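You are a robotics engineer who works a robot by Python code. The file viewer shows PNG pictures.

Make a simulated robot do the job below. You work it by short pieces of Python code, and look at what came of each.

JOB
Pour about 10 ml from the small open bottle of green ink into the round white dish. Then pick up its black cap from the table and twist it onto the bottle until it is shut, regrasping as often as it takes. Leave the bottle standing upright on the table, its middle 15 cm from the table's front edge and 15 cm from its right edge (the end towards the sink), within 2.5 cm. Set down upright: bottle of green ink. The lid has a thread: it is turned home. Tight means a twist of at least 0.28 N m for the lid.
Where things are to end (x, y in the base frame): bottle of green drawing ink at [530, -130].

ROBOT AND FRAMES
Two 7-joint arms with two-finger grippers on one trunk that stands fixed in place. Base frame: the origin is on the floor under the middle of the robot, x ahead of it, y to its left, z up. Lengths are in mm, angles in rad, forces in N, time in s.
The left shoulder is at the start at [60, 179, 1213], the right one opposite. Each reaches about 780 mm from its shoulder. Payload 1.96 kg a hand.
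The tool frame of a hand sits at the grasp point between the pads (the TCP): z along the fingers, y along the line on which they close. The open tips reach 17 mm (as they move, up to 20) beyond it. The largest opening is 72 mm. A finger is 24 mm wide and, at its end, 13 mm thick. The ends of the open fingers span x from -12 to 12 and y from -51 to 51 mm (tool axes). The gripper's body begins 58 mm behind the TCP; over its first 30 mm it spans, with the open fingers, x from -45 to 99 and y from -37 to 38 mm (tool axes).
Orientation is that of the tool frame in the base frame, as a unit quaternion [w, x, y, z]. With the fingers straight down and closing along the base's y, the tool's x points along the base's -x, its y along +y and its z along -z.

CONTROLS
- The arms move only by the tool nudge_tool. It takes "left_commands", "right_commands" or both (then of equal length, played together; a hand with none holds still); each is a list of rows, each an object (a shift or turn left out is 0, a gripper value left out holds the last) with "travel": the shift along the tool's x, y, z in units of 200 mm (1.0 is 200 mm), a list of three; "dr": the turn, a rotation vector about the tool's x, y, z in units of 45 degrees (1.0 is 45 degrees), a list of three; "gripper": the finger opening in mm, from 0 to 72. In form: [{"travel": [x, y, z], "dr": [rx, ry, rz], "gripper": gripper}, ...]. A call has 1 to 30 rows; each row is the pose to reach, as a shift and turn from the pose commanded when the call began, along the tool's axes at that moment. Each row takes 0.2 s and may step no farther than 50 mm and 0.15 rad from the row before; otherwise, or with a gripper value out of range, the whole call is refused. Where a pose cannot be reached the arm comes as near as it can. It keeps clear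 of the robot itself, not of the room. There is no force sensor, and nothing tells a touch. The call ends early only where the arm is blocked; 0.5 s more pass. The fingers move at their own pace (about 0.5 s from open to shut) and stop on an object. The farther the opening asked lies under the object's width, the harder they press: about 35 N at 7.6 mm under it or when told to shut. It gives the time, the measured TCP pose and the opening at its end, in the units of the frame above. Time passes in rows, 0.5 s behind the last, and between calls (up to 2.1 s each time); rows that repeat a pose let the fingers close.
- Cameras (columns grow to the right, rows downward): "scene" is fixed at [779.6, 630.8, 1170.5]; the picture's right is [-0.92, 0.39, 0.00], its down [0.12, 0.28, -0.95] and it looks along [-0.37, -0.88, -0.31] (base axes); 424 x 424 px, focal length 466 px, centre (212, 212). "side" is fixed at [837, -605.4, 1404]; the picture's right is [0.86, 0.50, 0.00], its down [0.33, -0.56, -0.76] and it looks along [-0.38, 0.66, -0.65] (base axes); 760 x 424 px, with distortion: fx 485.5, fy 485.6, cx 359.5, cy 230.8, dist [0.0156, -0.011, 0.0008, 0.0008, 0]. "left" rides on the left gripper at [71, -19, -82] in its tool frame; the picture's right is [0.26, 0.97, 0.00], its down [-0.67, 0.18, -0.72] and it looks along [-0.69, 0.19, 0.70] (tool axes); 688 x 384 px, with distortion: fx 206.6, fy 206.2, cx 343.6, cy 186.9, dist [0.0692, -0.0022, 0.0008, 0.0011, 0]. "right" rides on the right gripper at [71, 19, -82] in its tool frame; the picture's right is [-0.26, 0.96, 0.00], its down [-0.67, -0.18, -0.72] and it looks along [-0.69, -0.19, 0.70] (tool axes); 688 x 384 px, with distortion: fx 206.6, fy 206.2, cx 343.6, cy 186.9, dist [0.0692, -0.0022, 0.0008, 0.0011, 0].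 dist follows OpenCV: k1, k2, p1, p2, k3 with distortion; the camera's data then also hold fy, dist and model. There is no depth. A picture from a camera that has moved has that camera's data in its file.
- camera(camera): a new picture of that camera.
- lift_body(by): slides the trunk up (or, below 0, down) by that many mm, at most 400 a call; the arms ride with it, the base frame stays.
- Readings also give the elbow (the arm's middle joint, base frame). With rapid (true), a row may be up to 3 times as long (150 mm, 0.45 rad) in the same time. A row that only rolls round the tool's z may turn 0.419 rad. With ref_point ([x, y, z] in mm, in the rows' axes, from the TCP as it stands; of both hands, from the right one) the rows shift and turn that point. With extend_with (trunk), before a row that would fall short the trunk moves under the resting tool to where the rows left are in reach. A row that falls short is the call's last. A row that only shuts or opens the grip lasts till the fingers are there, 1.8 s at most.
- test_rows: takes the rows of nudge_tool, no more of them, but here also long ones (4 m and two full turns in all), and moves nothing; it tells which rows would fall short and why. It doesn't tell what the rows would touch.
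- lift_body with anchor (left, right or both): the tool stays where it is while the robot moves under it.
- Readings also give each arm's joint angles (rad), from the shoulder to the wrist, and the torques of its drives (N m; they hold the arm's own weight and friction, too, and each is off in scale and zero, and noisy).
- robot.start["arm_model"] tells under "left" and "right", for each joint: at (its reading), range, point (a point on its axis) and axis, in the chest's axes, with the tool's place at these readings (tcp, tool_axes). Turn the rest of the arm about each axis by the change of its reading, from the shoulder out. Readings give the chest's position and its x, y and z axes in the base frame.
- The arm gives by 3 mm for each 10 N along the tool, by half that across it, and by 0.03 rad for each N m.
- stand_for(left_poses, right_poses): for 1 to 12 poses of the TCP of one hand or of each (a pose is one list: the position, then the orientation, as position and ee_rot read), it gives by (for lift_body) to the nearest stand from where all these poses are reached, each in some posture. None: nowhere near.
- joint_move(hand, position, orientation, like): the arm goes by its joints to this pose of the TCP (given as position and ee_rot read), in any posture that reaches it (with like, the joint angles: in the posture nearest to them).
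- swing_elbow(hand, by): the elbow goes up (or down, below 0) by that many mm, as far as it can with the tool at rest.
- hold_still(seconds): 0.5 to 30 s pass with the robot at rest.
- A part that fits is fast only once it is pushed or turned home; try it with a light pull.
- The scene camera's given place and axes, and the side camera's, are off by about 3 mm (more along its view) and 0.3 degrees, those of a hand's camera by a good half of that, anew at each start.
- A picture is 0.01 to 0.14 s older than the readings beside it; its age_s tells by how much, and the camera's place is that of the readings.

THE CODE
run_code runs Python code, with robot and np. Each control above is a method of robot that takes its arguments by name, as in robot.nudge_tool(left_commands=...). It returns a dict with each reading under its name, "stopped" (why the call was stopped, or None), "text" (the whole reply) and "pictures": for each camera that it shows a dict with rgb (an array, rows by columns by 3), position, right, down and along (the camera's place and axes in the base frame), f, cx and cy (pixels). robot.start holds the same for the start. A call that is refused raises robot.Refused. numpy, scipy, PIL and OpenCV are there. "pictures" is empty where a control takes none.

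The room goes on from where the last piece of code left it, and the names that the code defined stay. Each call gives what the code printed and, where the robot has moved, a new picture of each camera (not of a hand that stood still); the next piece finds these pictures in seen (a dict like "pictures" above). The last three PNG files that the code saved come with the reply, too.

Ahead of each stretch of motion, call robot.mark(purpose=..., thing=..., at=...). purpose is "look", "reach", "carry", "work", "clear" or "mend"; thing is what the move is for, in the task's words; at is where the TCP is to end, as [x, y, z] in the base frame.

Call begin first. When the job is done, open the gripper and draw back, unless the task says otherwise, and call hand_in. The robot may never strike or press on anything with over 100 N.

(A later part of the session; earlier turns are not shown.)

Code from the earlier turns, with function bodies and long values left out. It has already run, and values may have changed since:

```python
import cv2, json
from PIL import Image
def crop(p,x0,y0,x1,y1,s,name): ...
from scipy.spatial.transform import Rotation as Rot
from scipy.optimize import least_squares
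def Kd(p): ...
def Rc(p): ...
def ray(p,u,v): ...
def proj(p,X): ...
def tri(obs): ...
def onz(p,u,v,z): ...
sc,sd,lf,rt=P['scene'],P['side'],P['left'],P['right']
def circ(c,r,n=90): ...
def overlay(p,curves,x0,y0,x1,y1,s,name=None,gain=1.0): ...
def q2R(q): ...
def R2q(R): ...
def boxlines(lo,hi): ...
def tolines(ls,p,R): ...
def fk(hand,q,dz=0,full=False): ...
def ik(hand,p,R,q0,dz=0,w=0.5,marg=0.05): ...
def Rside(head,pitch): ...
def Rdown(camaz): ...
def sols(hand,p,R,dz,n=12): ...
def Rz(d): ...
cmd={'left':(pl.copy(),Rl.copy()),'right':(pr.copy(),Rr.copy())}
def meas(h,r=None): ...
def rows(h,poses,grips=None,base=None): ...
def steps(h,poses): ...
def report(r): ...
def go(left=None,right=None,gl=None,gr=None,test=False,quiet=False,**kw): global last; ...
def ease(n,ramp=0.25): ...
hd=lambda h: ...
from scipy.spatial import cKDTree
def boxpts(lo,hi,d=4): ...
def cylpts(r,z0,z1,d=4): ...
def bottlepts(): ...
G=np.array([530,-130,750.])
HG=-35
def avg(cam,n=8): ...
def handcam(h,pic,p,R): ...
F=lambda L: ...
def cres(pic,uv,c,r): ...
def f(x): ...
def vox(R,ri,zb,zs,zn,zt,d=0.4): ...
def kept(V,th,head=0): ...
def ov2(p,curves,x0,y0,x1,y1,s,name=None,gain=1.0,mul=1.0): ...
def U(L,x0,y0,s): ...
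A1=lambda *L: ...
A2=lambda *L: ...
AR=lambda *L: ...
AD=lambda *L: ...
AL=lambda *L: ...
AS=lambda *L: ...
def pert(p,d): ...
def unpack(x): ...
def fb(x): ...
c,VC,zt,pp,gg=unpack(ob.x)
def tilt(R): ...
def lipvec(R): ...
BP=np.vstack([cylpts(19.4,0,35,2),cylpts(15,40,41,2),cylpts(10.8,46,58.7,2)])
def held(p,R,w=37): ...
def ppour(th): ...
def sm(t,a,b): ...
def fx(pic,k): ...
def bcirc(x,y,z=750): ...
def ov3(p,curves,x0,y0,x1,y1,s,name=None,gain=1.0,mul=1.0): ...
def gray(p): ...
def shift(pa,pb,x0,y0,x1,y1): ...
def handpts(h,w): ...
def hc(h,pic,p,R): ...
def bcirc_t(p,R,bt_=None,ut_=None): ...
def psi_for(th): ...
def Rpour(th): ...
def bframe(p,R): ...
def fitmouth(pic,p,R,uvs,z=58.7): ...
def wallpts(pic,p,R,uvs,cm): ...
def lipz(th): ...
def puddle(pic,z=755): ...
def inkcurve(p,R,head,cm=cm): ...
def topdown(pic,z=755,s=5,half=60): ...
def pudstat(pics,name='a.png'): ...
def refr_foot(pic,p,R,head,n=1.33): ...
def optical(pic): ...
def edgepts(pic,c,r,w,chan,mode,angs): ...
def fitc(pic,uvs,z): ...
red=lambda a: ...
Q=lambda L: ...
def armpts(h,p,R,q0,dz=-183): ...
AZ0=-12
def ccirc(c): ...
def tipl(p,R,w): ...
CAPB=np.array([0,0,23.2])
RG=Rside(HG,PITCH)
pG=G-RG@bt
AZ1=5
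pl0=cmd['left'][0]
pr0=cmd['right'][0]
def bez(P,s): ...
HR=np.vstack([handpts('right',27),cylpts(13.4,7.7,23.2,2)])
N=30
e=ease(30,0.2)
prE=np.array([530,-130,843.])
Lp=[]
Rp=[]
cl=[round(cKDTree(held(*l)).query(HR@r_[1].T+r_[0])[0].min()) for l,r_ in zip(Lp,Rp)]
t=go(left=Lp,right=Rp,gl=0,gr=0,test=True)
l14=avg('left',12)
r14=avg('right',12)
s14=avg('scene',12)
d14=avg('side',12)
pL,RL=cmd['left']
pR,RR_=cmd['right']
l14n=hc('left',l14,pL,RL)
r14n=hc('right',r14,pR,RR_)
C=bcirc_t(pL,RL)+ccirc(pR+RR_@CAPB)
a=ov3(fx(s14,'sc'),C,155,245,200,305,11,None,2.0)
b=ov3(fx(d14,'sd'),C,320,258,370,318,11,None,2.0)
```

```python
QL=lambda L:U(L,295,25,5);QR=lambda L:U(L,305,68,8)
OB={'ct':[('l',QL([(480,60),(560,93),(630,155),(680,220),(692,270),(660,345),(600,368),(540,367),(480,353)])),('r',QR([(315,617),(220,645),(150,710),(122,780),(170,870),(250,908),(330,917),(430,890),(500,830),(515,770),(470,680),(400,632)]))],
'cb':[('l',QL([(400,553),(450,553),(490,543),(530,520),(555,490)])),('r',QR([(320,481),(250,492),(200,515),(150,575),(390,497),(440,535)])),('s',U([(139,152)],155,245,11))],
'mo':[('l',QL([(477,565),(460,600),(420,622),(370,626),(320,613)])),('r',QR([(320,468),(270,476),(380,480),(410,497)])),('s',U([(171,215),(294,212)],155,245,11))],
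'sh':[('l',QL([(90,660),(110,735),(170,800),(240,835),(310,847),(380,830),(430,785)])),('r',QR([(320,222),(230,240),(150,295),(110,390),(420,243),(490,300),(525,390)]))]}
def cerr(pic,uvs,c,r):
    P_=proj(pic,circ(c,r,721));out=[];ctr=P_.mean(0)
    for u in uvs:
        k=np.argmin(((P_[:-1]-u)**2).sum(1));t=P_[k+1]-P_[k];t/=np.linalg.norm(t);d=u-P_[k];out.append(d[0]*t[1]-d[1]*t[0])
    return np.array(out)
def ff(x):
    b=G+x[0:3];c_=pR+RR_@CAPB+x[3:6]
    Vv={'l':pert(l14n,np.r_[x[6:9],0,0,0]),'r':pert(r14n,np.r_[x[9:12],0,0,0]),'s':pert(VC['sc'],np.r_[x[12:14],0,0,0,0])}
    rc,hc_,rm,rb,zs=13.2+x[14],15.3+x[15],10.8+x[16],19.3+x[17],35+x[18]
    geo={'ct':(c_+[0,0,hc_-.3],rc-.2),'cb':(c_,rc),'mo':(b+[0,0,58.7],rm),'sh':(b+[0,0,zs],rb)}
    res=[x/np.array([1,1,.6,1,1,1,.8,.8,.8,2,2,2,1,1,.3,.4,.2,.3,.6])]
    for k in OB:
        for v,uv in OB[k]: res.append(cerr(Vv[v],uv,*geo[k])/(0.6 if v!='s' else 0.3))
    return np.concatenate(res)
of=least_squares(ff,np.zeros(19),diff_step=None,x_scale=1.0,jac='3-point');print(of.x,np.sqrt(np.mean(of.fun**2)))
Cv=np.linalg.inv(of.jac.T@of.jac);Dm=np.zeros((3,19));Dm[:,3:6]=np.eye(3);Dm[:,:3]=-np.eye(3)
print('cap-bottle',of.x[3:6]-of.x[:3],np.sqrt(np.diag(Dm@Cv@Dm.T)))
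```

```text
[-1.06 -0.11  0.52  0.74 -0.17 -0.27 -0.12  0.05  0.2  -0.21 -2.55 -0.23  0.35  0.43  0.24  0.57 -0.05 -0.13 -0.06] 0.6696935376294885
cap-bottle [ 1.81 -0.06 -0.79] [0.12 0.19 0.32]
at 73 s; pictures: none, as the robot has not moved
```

```python
p0,R0=cmd['right'];pe=p0+[-1.75,0.05,-20.5]
e=ease(10,0.35)
path=[(np.r_[p0[:2]+(pe[:2]-p0[:2])*min(1,(i+1)/3),p0[2]+(pe[2]-p0[2])*e[i]],R0) for i in range(10)]
robot.mark(purpose='carry',thing='black cap',at=pe.tolist())
r=go(right=path,gr=0)
def look(tag=None):
    global lN,rN,sN
    lN=avg('left',6);rN=avg('right',6);sN=avg('scene',6)
    pL,RL=cmd['left'];pR,RR_=cmd['right']
    ln=pert(hc('left',lN,pL,RL),np.r_[of.x[6:9],0,0,0]);rn=pert(hc('right',rN,pR,RR_),np.r_[of.x[9:12],0,0,0])
    b=G+of.x[:3];C=bcirc(*b)[1:3]+ccirc(pR+RR_@CAPB+of.x[3:6]*[0,0,1]+RR_@(Rdown(AZ1).T@(of.x[3:6]*[1,1,0])))
    a=ov3(ln,C,285,60,455,225,5,None,2.0);b_=ov3(rn,C,270,70,420,235,5,None,2.0)
    Image.fromarray(np.hstack([a,b_])).save('a.png')
    ov3(fx(sN,'sc'),[],115,180,255,310,7,'b.png',1.7)
    return ln,rn
l15n,r15n=look()
```

```text
t 75.0 stopped None chest z 1025.5
left [ 526.2 -126.8  779.1] err [-0.03  0.56  0.4 ] [-0.26  0.07  0.14] grip 35.9 
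   q [ 0.22  1.43  0.87  1.78 -0.2  -0.87  2.25] tau [ -0.64 -12.85   6.79  -1.11  -0.73  -0.93  -0.05]
right [ 529.1 -129.8  823.2] err [0.85 0.15 0.7 ] [-0.01  0.23 -0.07] grip 27.0 
   q [ 0.27  0.85  0.53  1.52 -0.5   0.9  -2.81] tau [ -0.62 -19.02   1.66  -5.28   0.01   0.16   0.02]
at 75 s; pictures: scene, right, side, a.png, b.png
```

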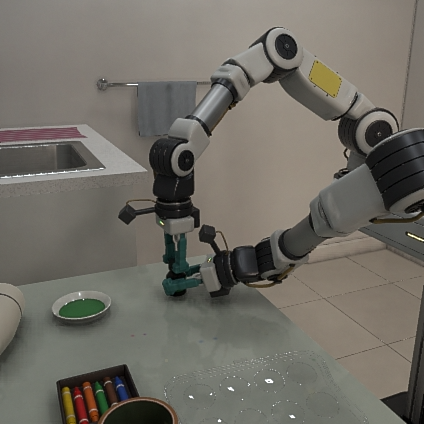

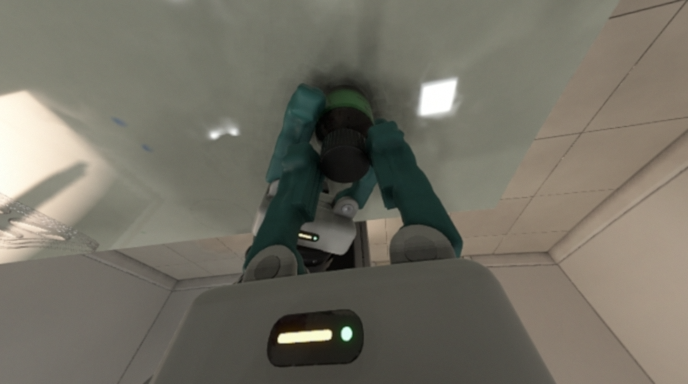

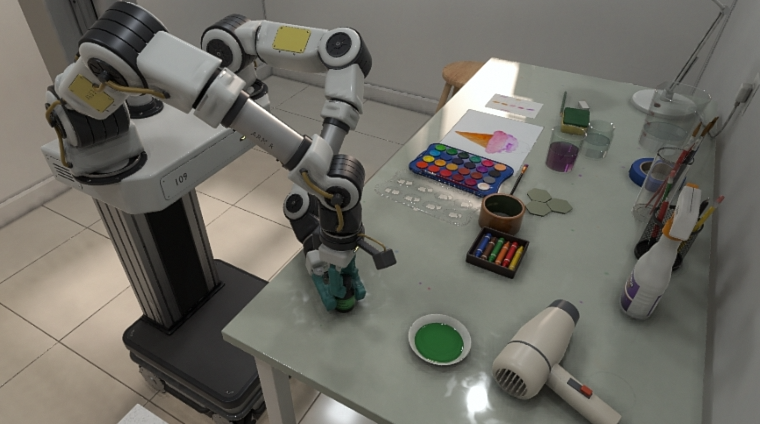

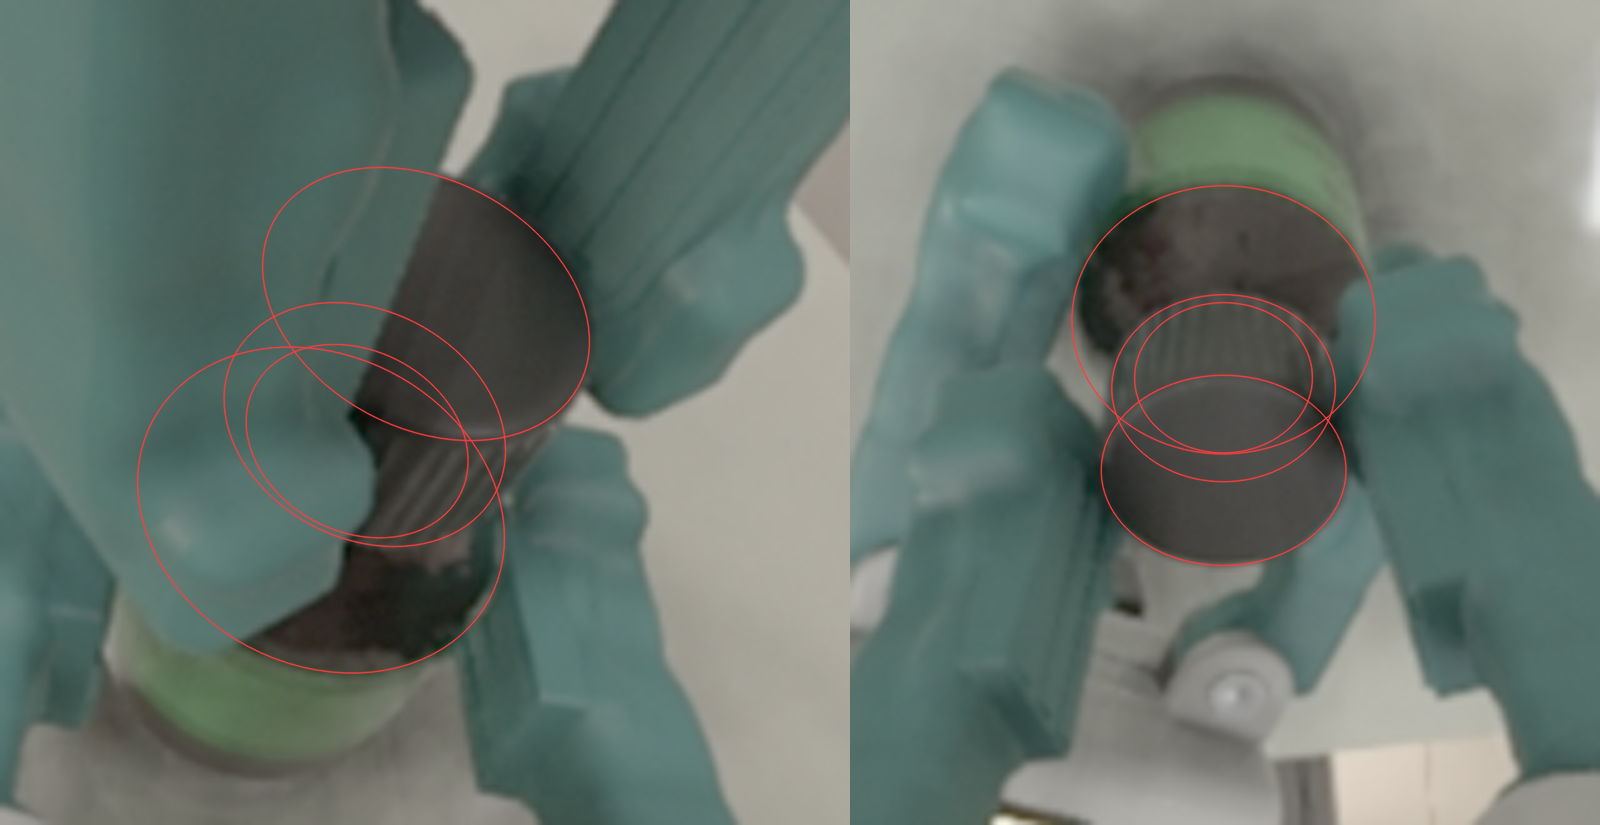

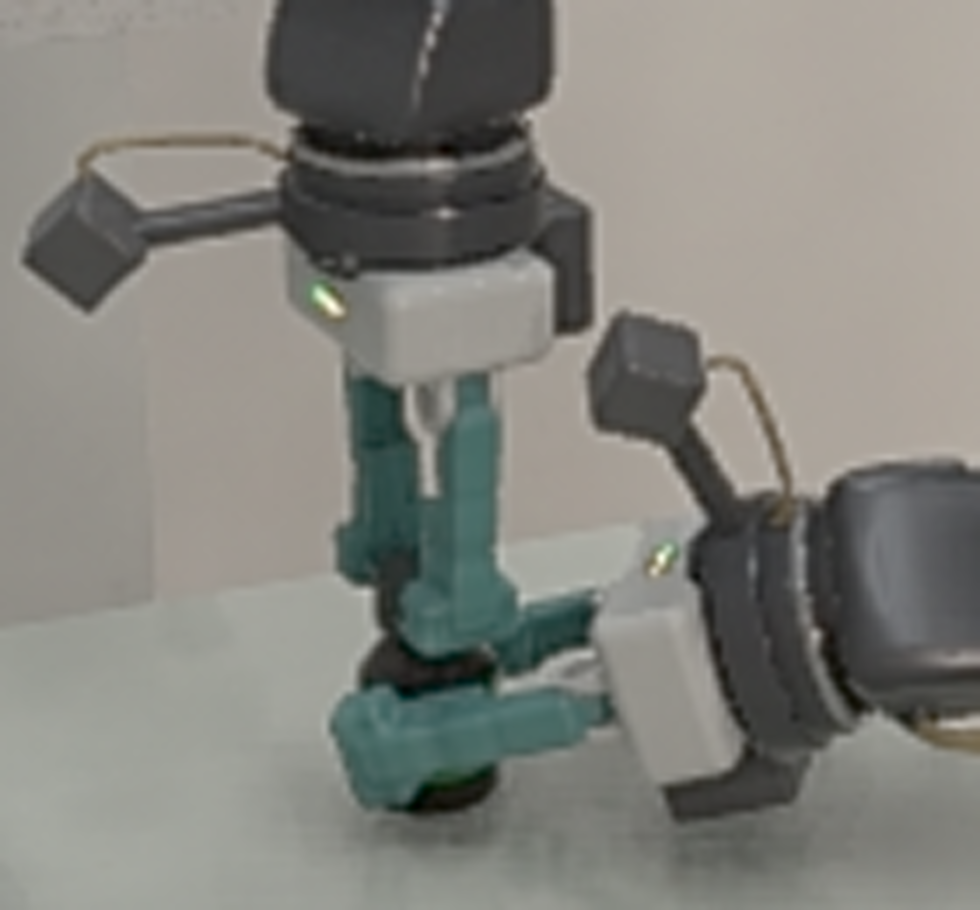

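```python
p0,R0=cmd['right'];AZ2=-180
e=ease(26,0.12)
path=[(p0+[0,0,-0.8],R0)]+[(p0+[0,0,-0.8-1.3*s],Rdown(AZ1+(AZ2-AZ1)*s)) for s in e]
print(steps('right',path))
TL=cKDTree(handpts('left',36)@cmd['left'][1].T+cmd['left'][0]);H_=handpts('right',27)
print([round(TL.query(H_@R.T+p)[0].min(),1) for p,R in path[::2]])
t=go(right=path,gr=0,test=True)
if 'every row' in t['text']:
    robot.mark(purpose='work',thing='twist the black cap onto the bottle',at=path[-1][0].tolist())
    r=go(right=path,gr=0)
    l16n,r16n=look()
```

```text
(np.float64(0.7999999999999545), 0.14109300339651687)
[np.float64(8.1), np.float64(8.0), np.float64(9.3), np.float64(1.9), np.float64(3.7), np.float64(2.3), np.float64(6.1), np.float64(7.8), np.float64(6.9), np.float64(7.3), np.float64(7.7), np.float64(7.8), np.float64(7.1), np.float64(6.8)]
right hand would fall short: row 26, 27 (row 26: joint 6, 7 at its end (1 is at the shoulder); short by 2.0 mm and 2.723 rad; another posture of the arm reaches the last pose; with extend_with the robot looks for a place from which the rows are in reach)
at 75 s; pictures: scene, side
```

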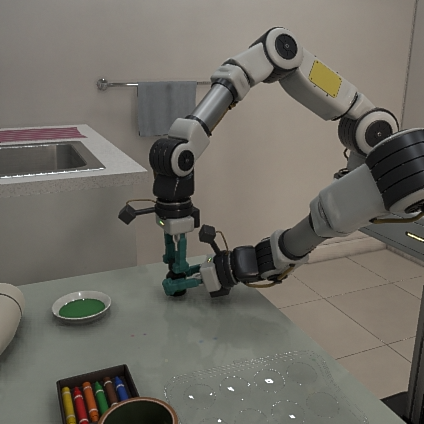

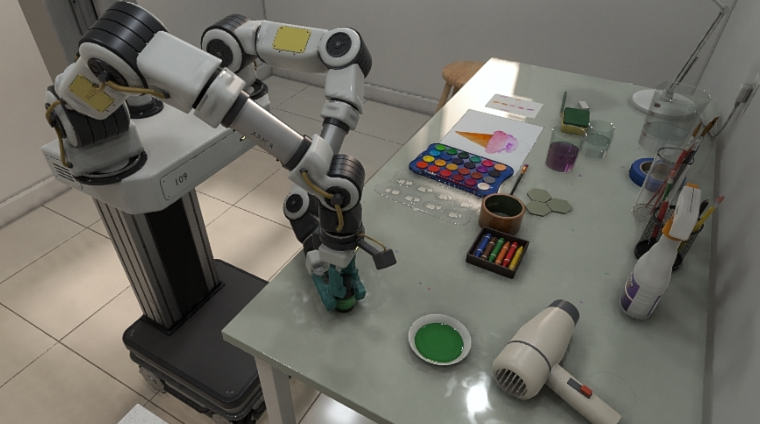

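```python
AZ2=-173
path=[(p0+[0,0,-0.8],R0)]+[(p0+[0,0,-0.8-1.2*s],Rdown(AZ1+(AZ2-AZ1)*s)) for s in ease(25,0.12)]
print(steps('right',path))
t=go(right=path,gr=0,test=True)
if 'every row' in t['text']:
    robot.mark(purpose='work',thing='twist the black cap onto the bottle',at=path[-1][0].tolist())
    r=go(right=path,gr=0)
    l16n,r16n=look()
```

```text
(np.float64(0.7999999999999545), 0.14121300311590512)
every row is in reach
t 80.7 stopped None chest z 1025.7
left [ 525.9 -127.9  779.4] err [-0.33 -0.54  0.7 ] [ 0.05 -0.02  0.09] grip 35.9 
   q [ 0.21  1.43  0.87  1.78 -0.2  -0.87  2.24] tau [  0.93 -12.45   6.31  -2.53  -0.54  -1.19   0.02]
right [ 528.2 -129.1  822.4] err [-0.05  0.85  1.9 ] [ 0.24 -0.1  -0.12] grip 27.0 
   q [-0.19  0.78 -0.12  1.54  0.11  0.83 -0.09] tau [  0.48 -20.48  -1.16  -5.26  -0.08   0.71   0.02]
at 81 s; pictures: scene, right, side, a.png, b.png
```

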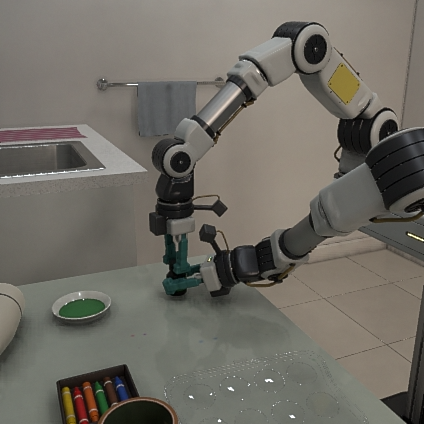

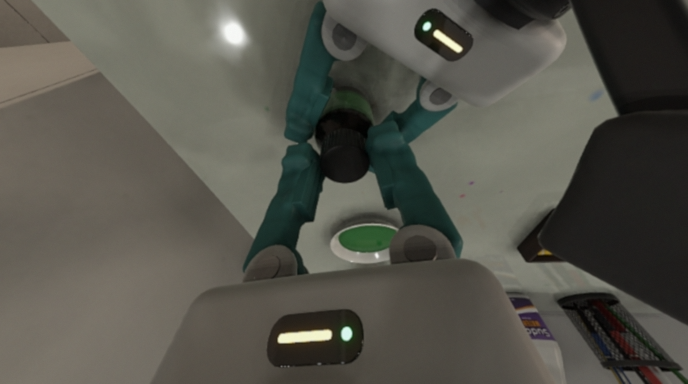

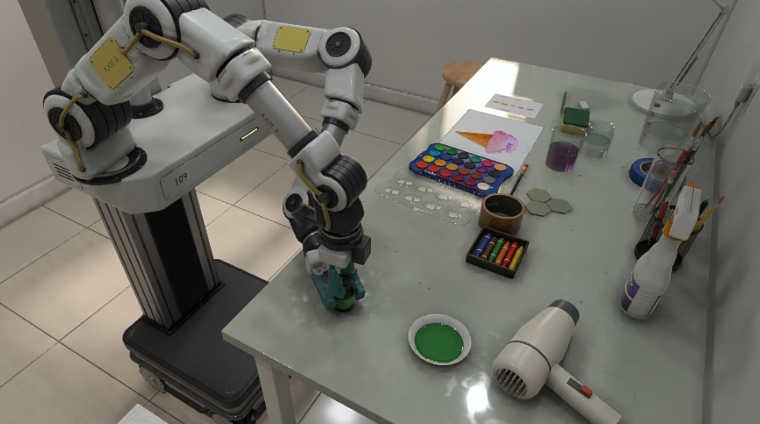

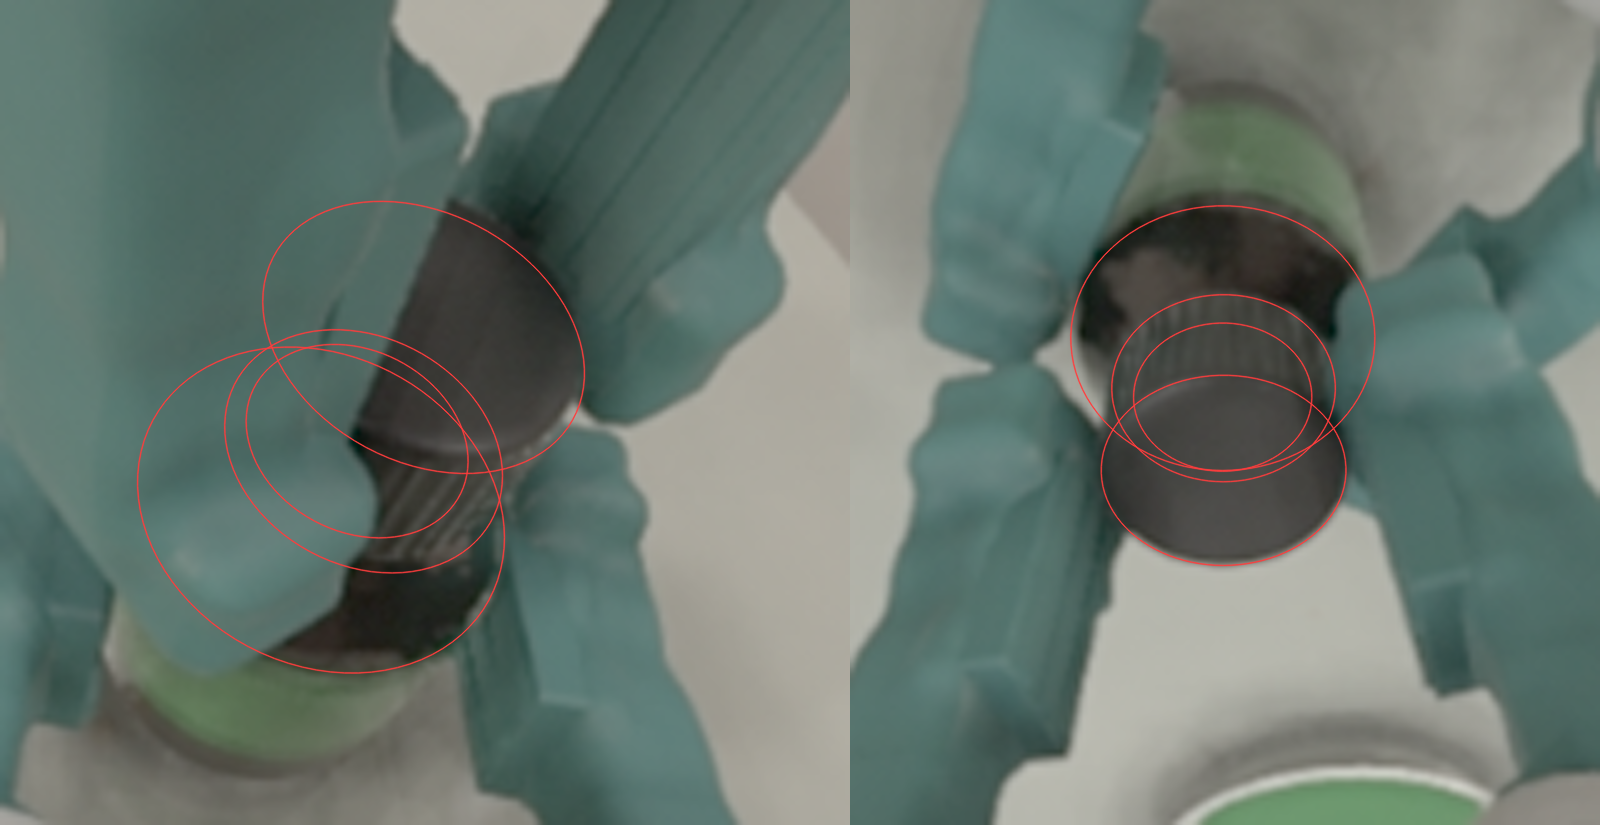

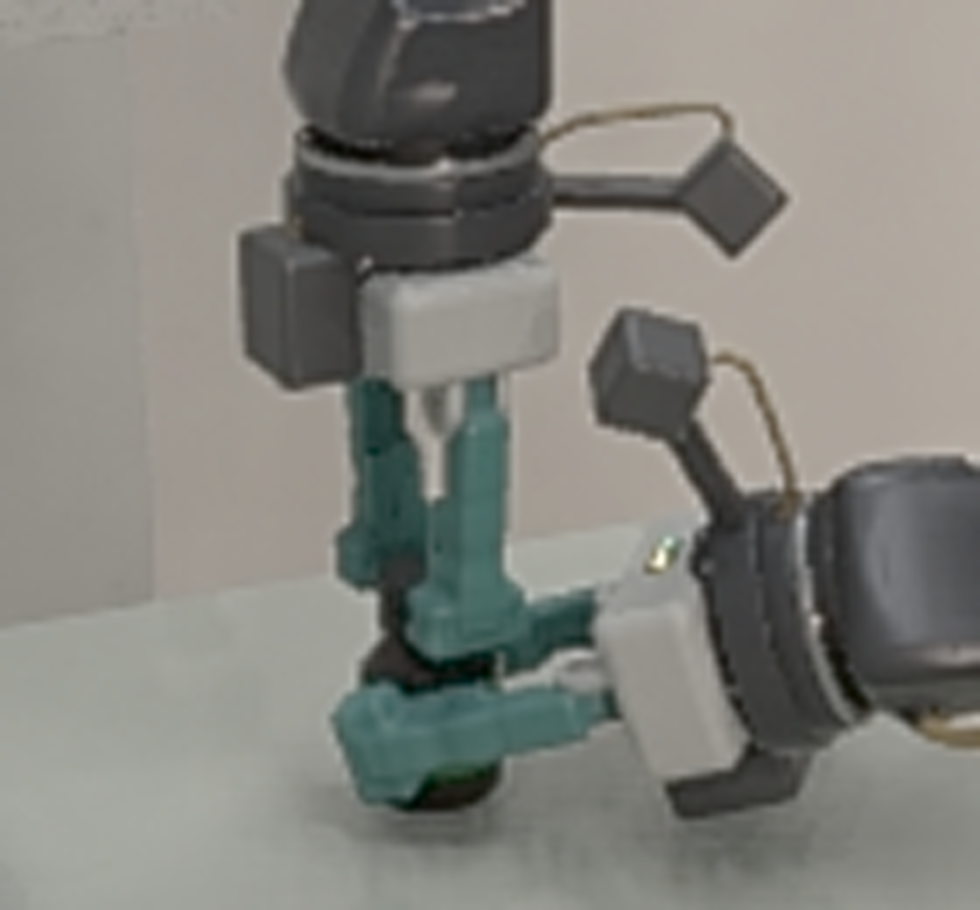

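```python
def regrasp(az_from,az_to,shift,n=13):
    p0,R0=cmd['right'];p1=p0+shift
    path=[(p0,R0),(p1,R0)]+[(p1,Rdown(az_from+(az_to-az_from)*s)) for s in ease(n,0.25)]+[(p1,Rdown(az_to))]*3
    g=[35]*(n+3)+[0,0]
    H_=handpts('right',36);print(steps('right',path),[round(float(TL.query(H_@R.T+p)[0].min()),1) for p,R in path[1:-3]])
    t=go(right=path,gr=g,test=True)
    if 'every row' in t['text']:
        robot.mark(purpose='reach',thing='black cap',at=p1.tolist())
        return go(right=path,gr=g)
r=regrasp(AZ2,AZ1,np.array([0.6,0,0.8]))
l17n,r17n=look()
```

```text
(np.float64(0.9999999999999772), 0.31800723536337655) [6.3, 6.2, 5.5, 6.9, 5.6, 6.7, 5.1, 4.7, 3.5, 3.8, 7.2, 7.6, 6.7, 6.6]
every row is in reach
t 85.6 stopped None chest z 1028.4
left [ 526.1 -128.1  779.2] err [-0.13 -0.74  0.5 ] [0.1  0.06 0.23] grip 35.9 
   q [ 0.21  1.44  0.87  1.78 -0.19 -0.87  2.24] tau [  0.29 -12.     6.27  -1.48  -0.65  -0.81   0.03]
right [ 528.7 -129.3  822.7] err [-0.15  0.65  1.4 ] [-0.13  0.34  0.04] grip 27.0 
   q [ 0.28  0.85  0.53  1.53 -0.51  0.9  -2.8 ] tau [  0.87 -20.7    1.74  -6.61  -0.06   0.25  -0.03]
at 86 s; pictures: scene, right, side, a.png, b.png
```

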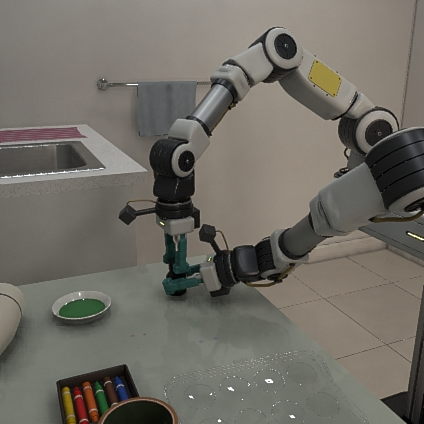

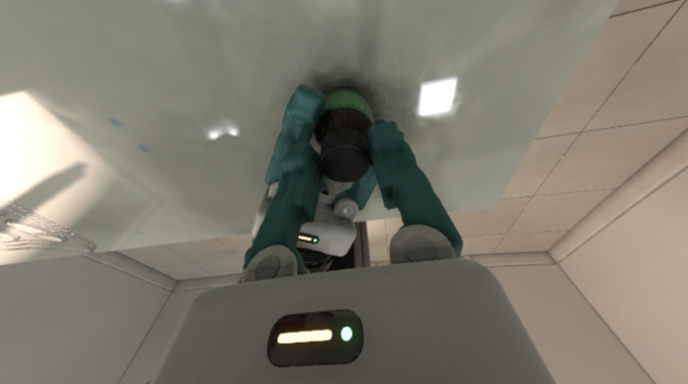

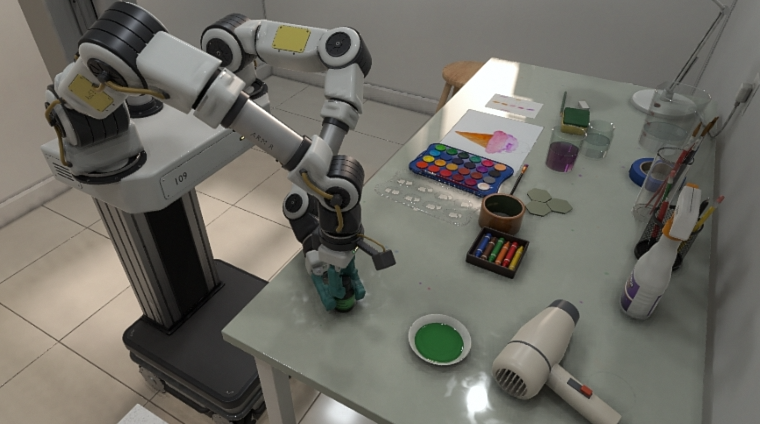

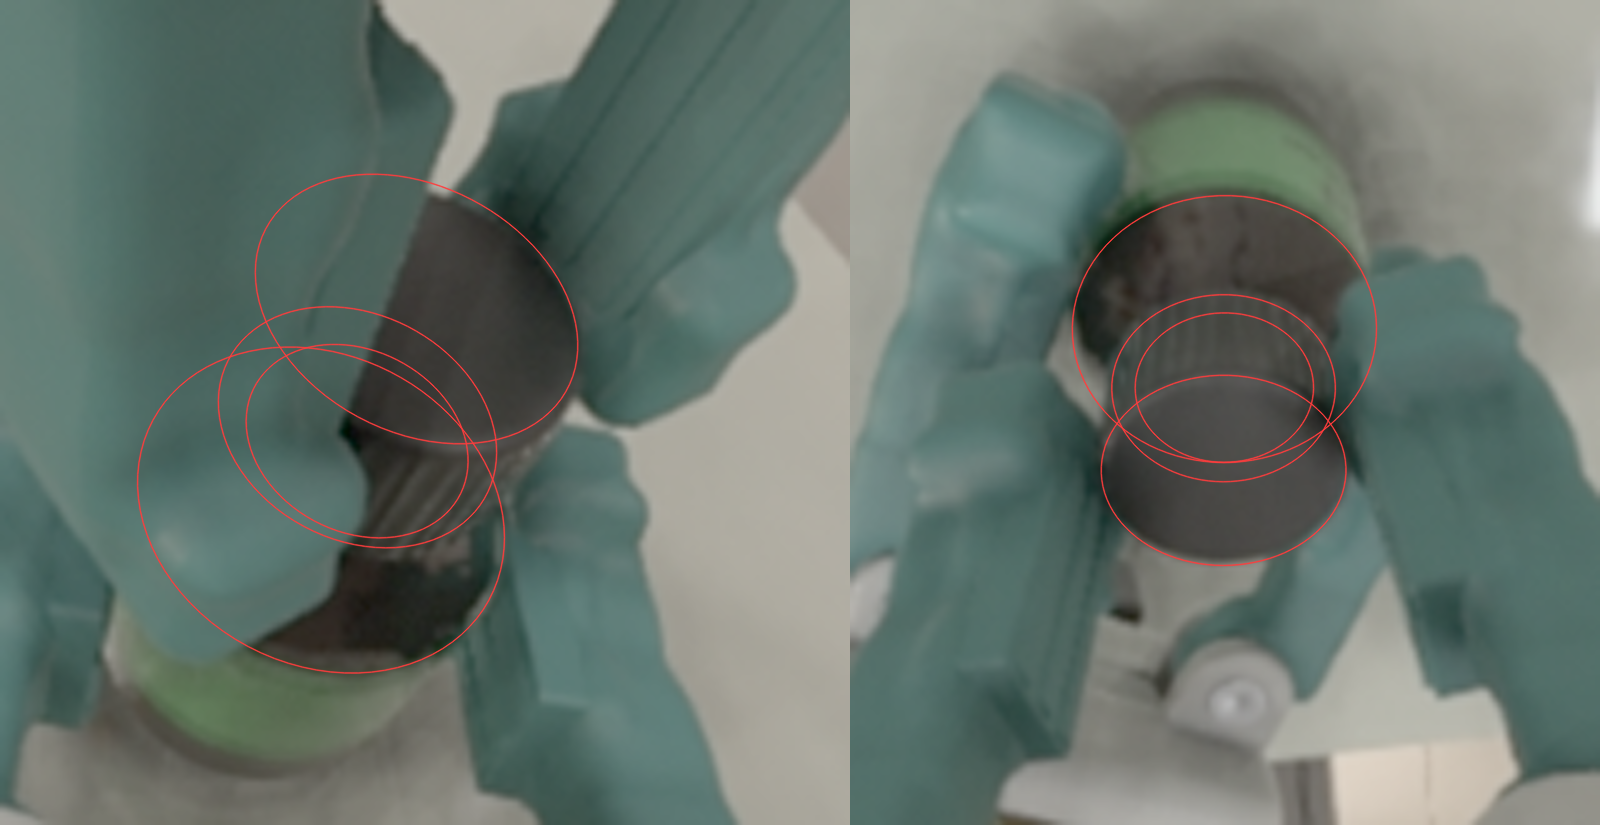

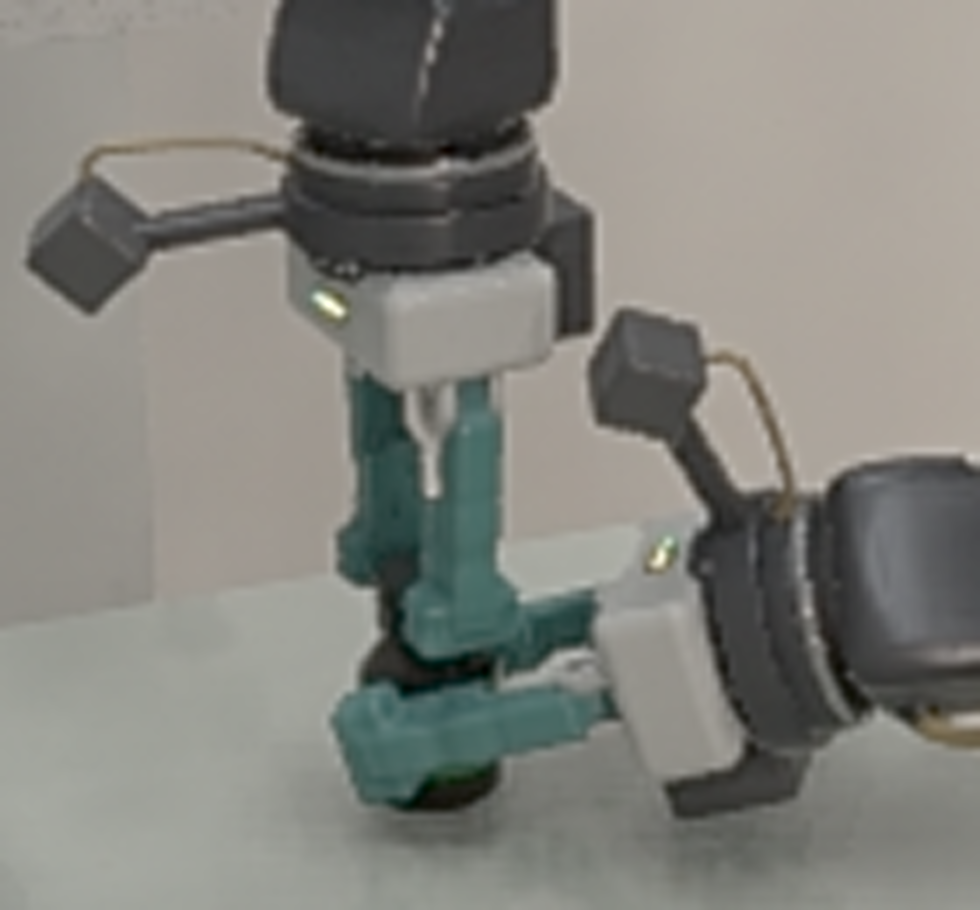

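```python
azN=AZ1
def turn(deg,dz,n):
    global azN
    p0,R0=cmd['right']
    path=[(p0+[0,0,dz*s],Rdown(azN-deg*s)) for s in ease(n,min(0.5,2/n))]
    assert steps('right',path)[1]<0.15
    robot.mark(purpose='work',thing='twist the black cap onto the bottle',at=path[-1][0].tolist())
    r=go(right=path,gr=0,quiet=True);azN-=deg
    p,R=meas('right');lag=np.degrees(Rot.from_matrix(R@cmd['right'][1].T).as_rotvec())
    pl_,Rl_=meas('left')
    print('az',azN,'stopped',r['stopped'],'z',p[2],'cmd',round(cmd['right'][0][2],1),'lag',lag,'tauR',np.array(r['right_joint torques']),'grips',r['left_grip_width'],r['right_grip_width'],'tauL',np.array(r['left_joint torques']),'left lag',np.degrees(Rot.from_matrix(Rl_@cmd['left'][1].T).as_rotvec()))
    return r
for deg,dz,n in ((100,-1.2,14),(40,-0.3,7),(38,-0.3,7)):
    r=turn(deg,dz,n)
    if r['stopped'] or abs(r['right_joint torques'][6])>0.12: break
l18n,r18n=look()
```

```text
az -95 stopped None z 821.2 cmd 820.1 lag [-0.07  0.25  1.03] tauR [  1.36 -21.62  -0.35  -8.     0.19  -0.56   0.73] grips 35.9 27.0 tauL [ -0.24 -11.32   6.5   -1.27  -0.37  -1.17   0.21] left lag [ 0.08  0.28 -0.87]
at 89 s; pictures: scene, right, side, a.png, b.png
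```

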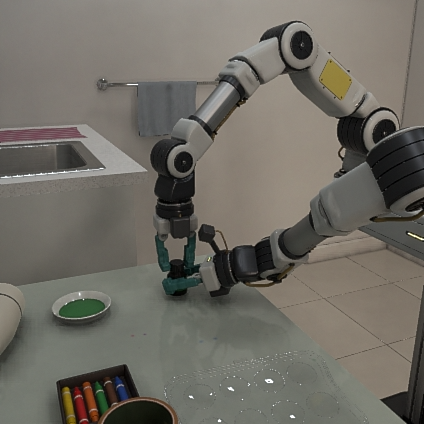

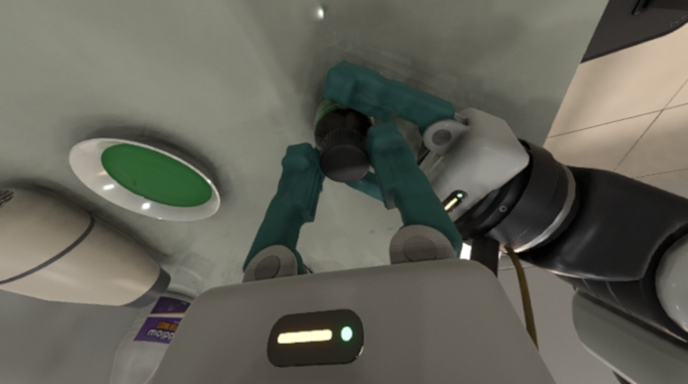

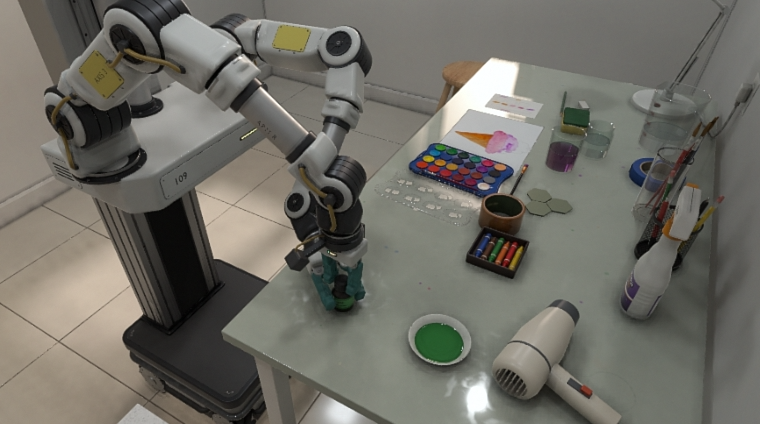

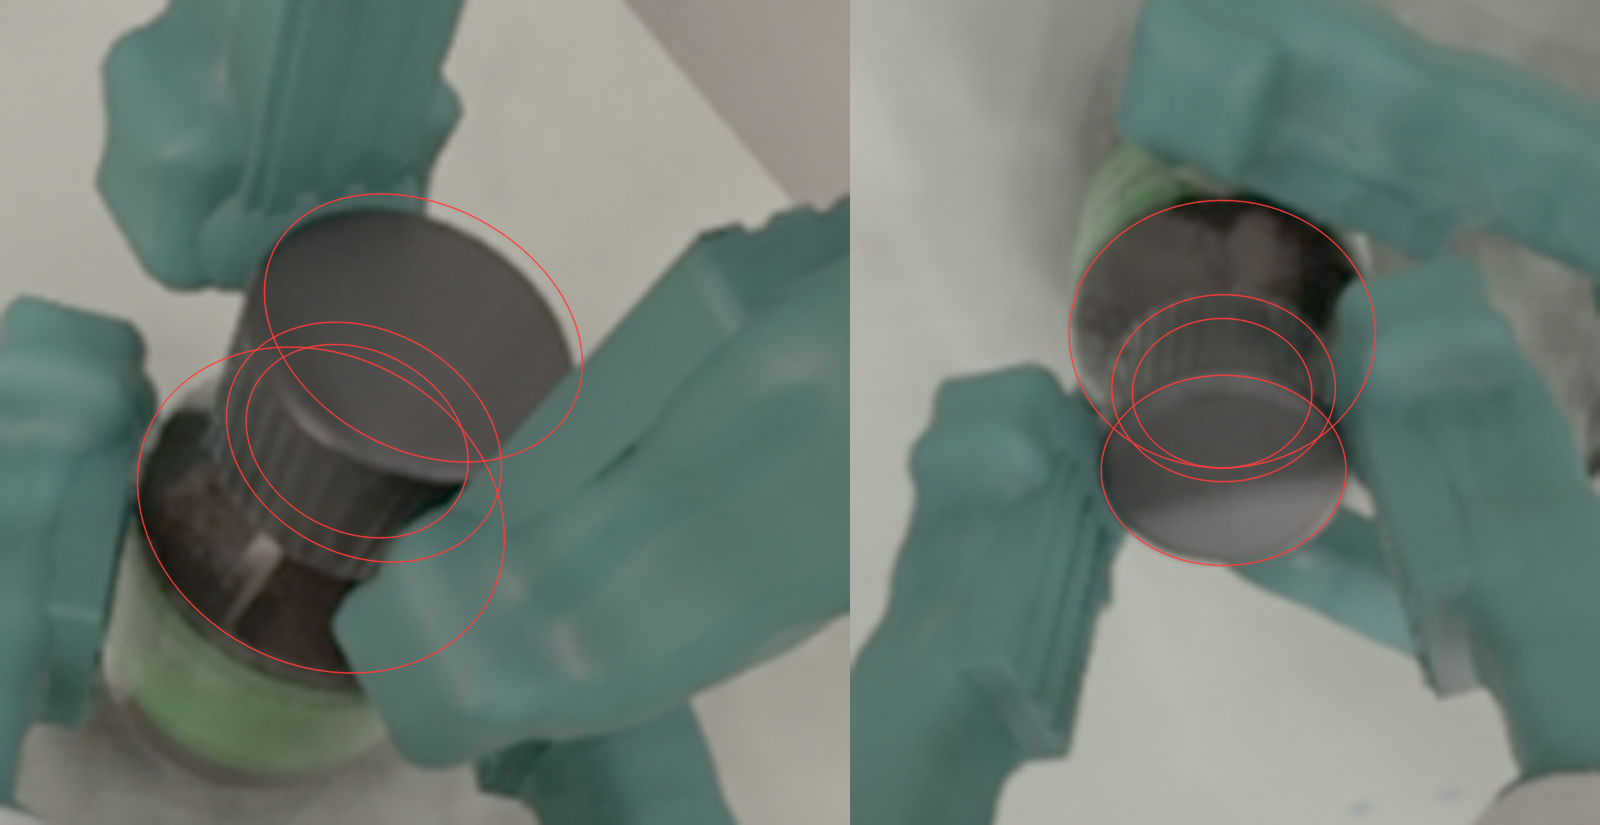

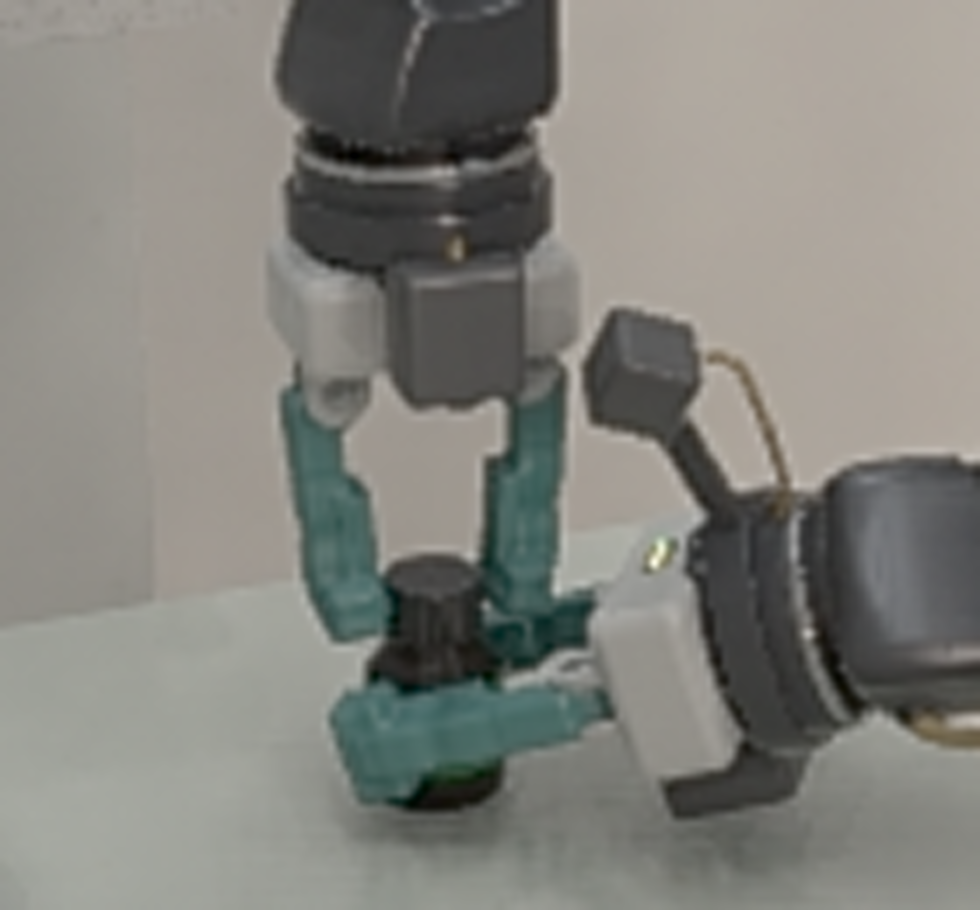

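```python
pR,RR_=cmd['right'];pL,RL=cmd['left']
N=22;Lp=[];Rp=[];gL=[];gR=[]
prE=np.array([495,-260,862.]);plE=pL-hd(HG)*85+[0,0,55]
for i in range(1,N+1):
    Rp.append((np.r_[pR[:2]+(prE[:2]-pR[:2])*sm(i,7,22),pR[2]+(prE[2]-pR[2])*sm(i,2,12)],RR_));gR.append(40 if i<13 else 72)
    Lp.append((np.r_[pL[:2]+(plE[:2]-pL[:2])*sm(i,8,22),pL[2]+(plE[2]-pL[2])*sm(i,9,22)],RL));gL.append(0 if i<5 else 66)
TB=cKDTree(np.vstack([BP,cylpts(13.4,46,62,2)])+G+[-1.5,0.3,0])
print([(round(cKDTree(handpts('left',max(36,a))@l[1].T+l[0]).query(handpts('right',b)@r_[1].T+r_[0])[0].min()),round(TB.query(handpts('right',b)@r_[1].T+r_[0])[0].min()),round(TB.query(handpts('left',max(36,a))@l[1].T+l[0])[0].min())) for l,r_,a,b in zip(Lp,Rp,gL,gR)])
t=go(left=Lp,right=Rp,gl=gL,gr=gR,test=True)
if 'every row' in t['text']:
    robot.mark(purpose='clear',thing='bottle of green ink',at=prE.tolist())
    r=go(left=Lp,right=Rp,gl=gL,gr=gR)
```

```text
[(3, 6, 0), (3, 6, 0), (3, 6, 0), (5, 6, 0), (9, 6, 11), (15, 7, 11), (18, 12, 11), (21, 18, 11), (27, 23, 12), (34, 27, 13), (41, 31, 13), (45, 34, 13), (41, 44, 14), (42, 52, 19), (48, 61, 25), (58, 71, 33), (71, 81, 40), (84, 91, 48), (96, 100, 55), (105, 106, 61), (112, 111, 64), (114, 112, 66)]
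every row is in reach
t 94.1 stopped None chest z 1030.0
left [456.9 -78.  833.6] err [ 0.3   0.61 -0.1 ] [-0.15  0.06 -0.24] grip 65.5 
   q [ 0.42  1.23  0.92  2.22 -0.16 -1.02  2.23] tau [-0.43 -9.03  5.9  -1.15 -0.82 -0.69  0.  ]
right [ 494.9 -260.9  862.6] err [-0.1 -0.9  0.6] [-0.09 -0.24  0.22] grip 71.6 
   q [ 0.32  0.61  0.17  1.69 -0.13  0.85 -1.58] tau [  0.87 -19.56   0.44  -6.77   0.03   0.09  -0.06]
at 94 s; pictures: scene, right, left, side
```

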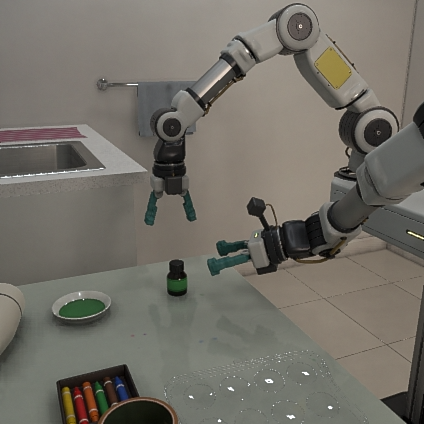

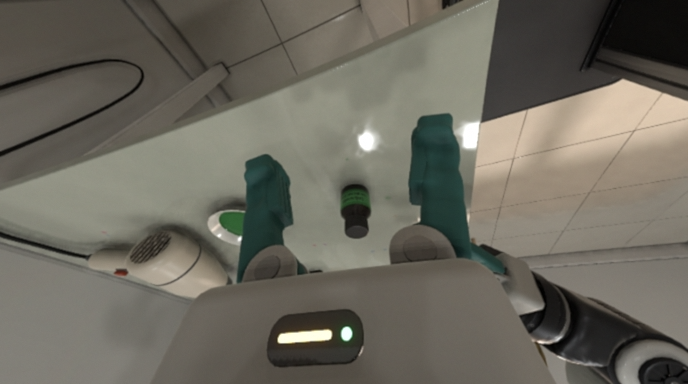

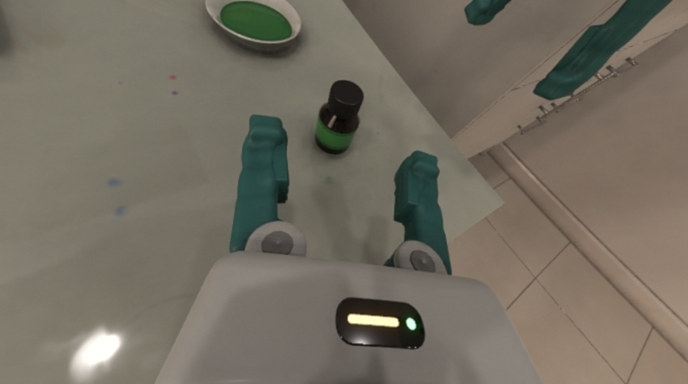

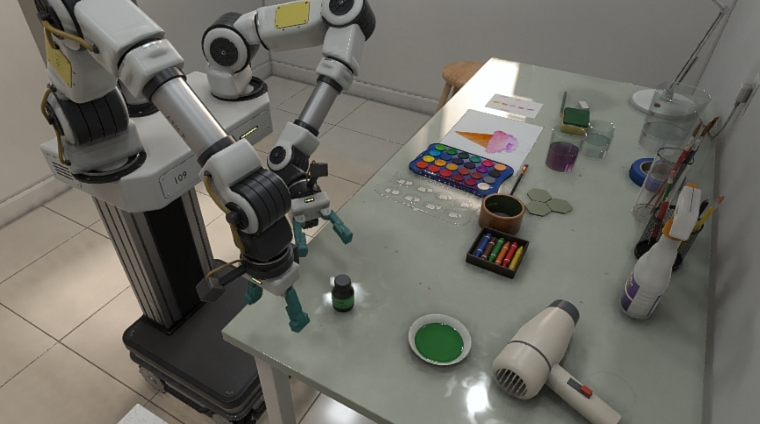

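```python
lE=avg('left',8);sE=avg('scene',8);dE=avg('side',8);rE=avg('right',8)
lEn=hc('left',lE,*cmd['left'])
C=bcirc(528.5,-130)[:2]+ccirc(np.array([528.5,-130,796.3]))
a=ov3(lEn,C,300,70,380,160,7,None,1.7);b=ov3(fx(sE,'sc'),C,155,255,200,300,14,None,1.7);c2=ov3(fx(dE,'sd'),C,322,270,367,315,14,None,1.7)
Image.fromarray(np.hstack([a,b,c2])).save('a.png')
ov3(dE,[],290,190,540,400,4,'b.png',1.2)
df=np.abs(cv2.GaussianBlur(dE['rgb'].astype(np.float32),(0,0),0.8)-cv2.GaussianBlur(sd['rgb'].astype(np.float32),(0,0),0.8)).max(2)
Image.fromarray(cv2.resize(np.clip(df*4,0,255).astype(np.uint8),None,fx=1.6,fy=1.6)).save('c.png')
X=tri([(VC['sc'],176.7,262.5),(VC['sd'],342,279)]);print(X)
```

```text
(array([ 527.27, -128.23,  812.16]), array([0.38, 0.38]))
at 94 s; pictures: a.png, b.png, c.png
```

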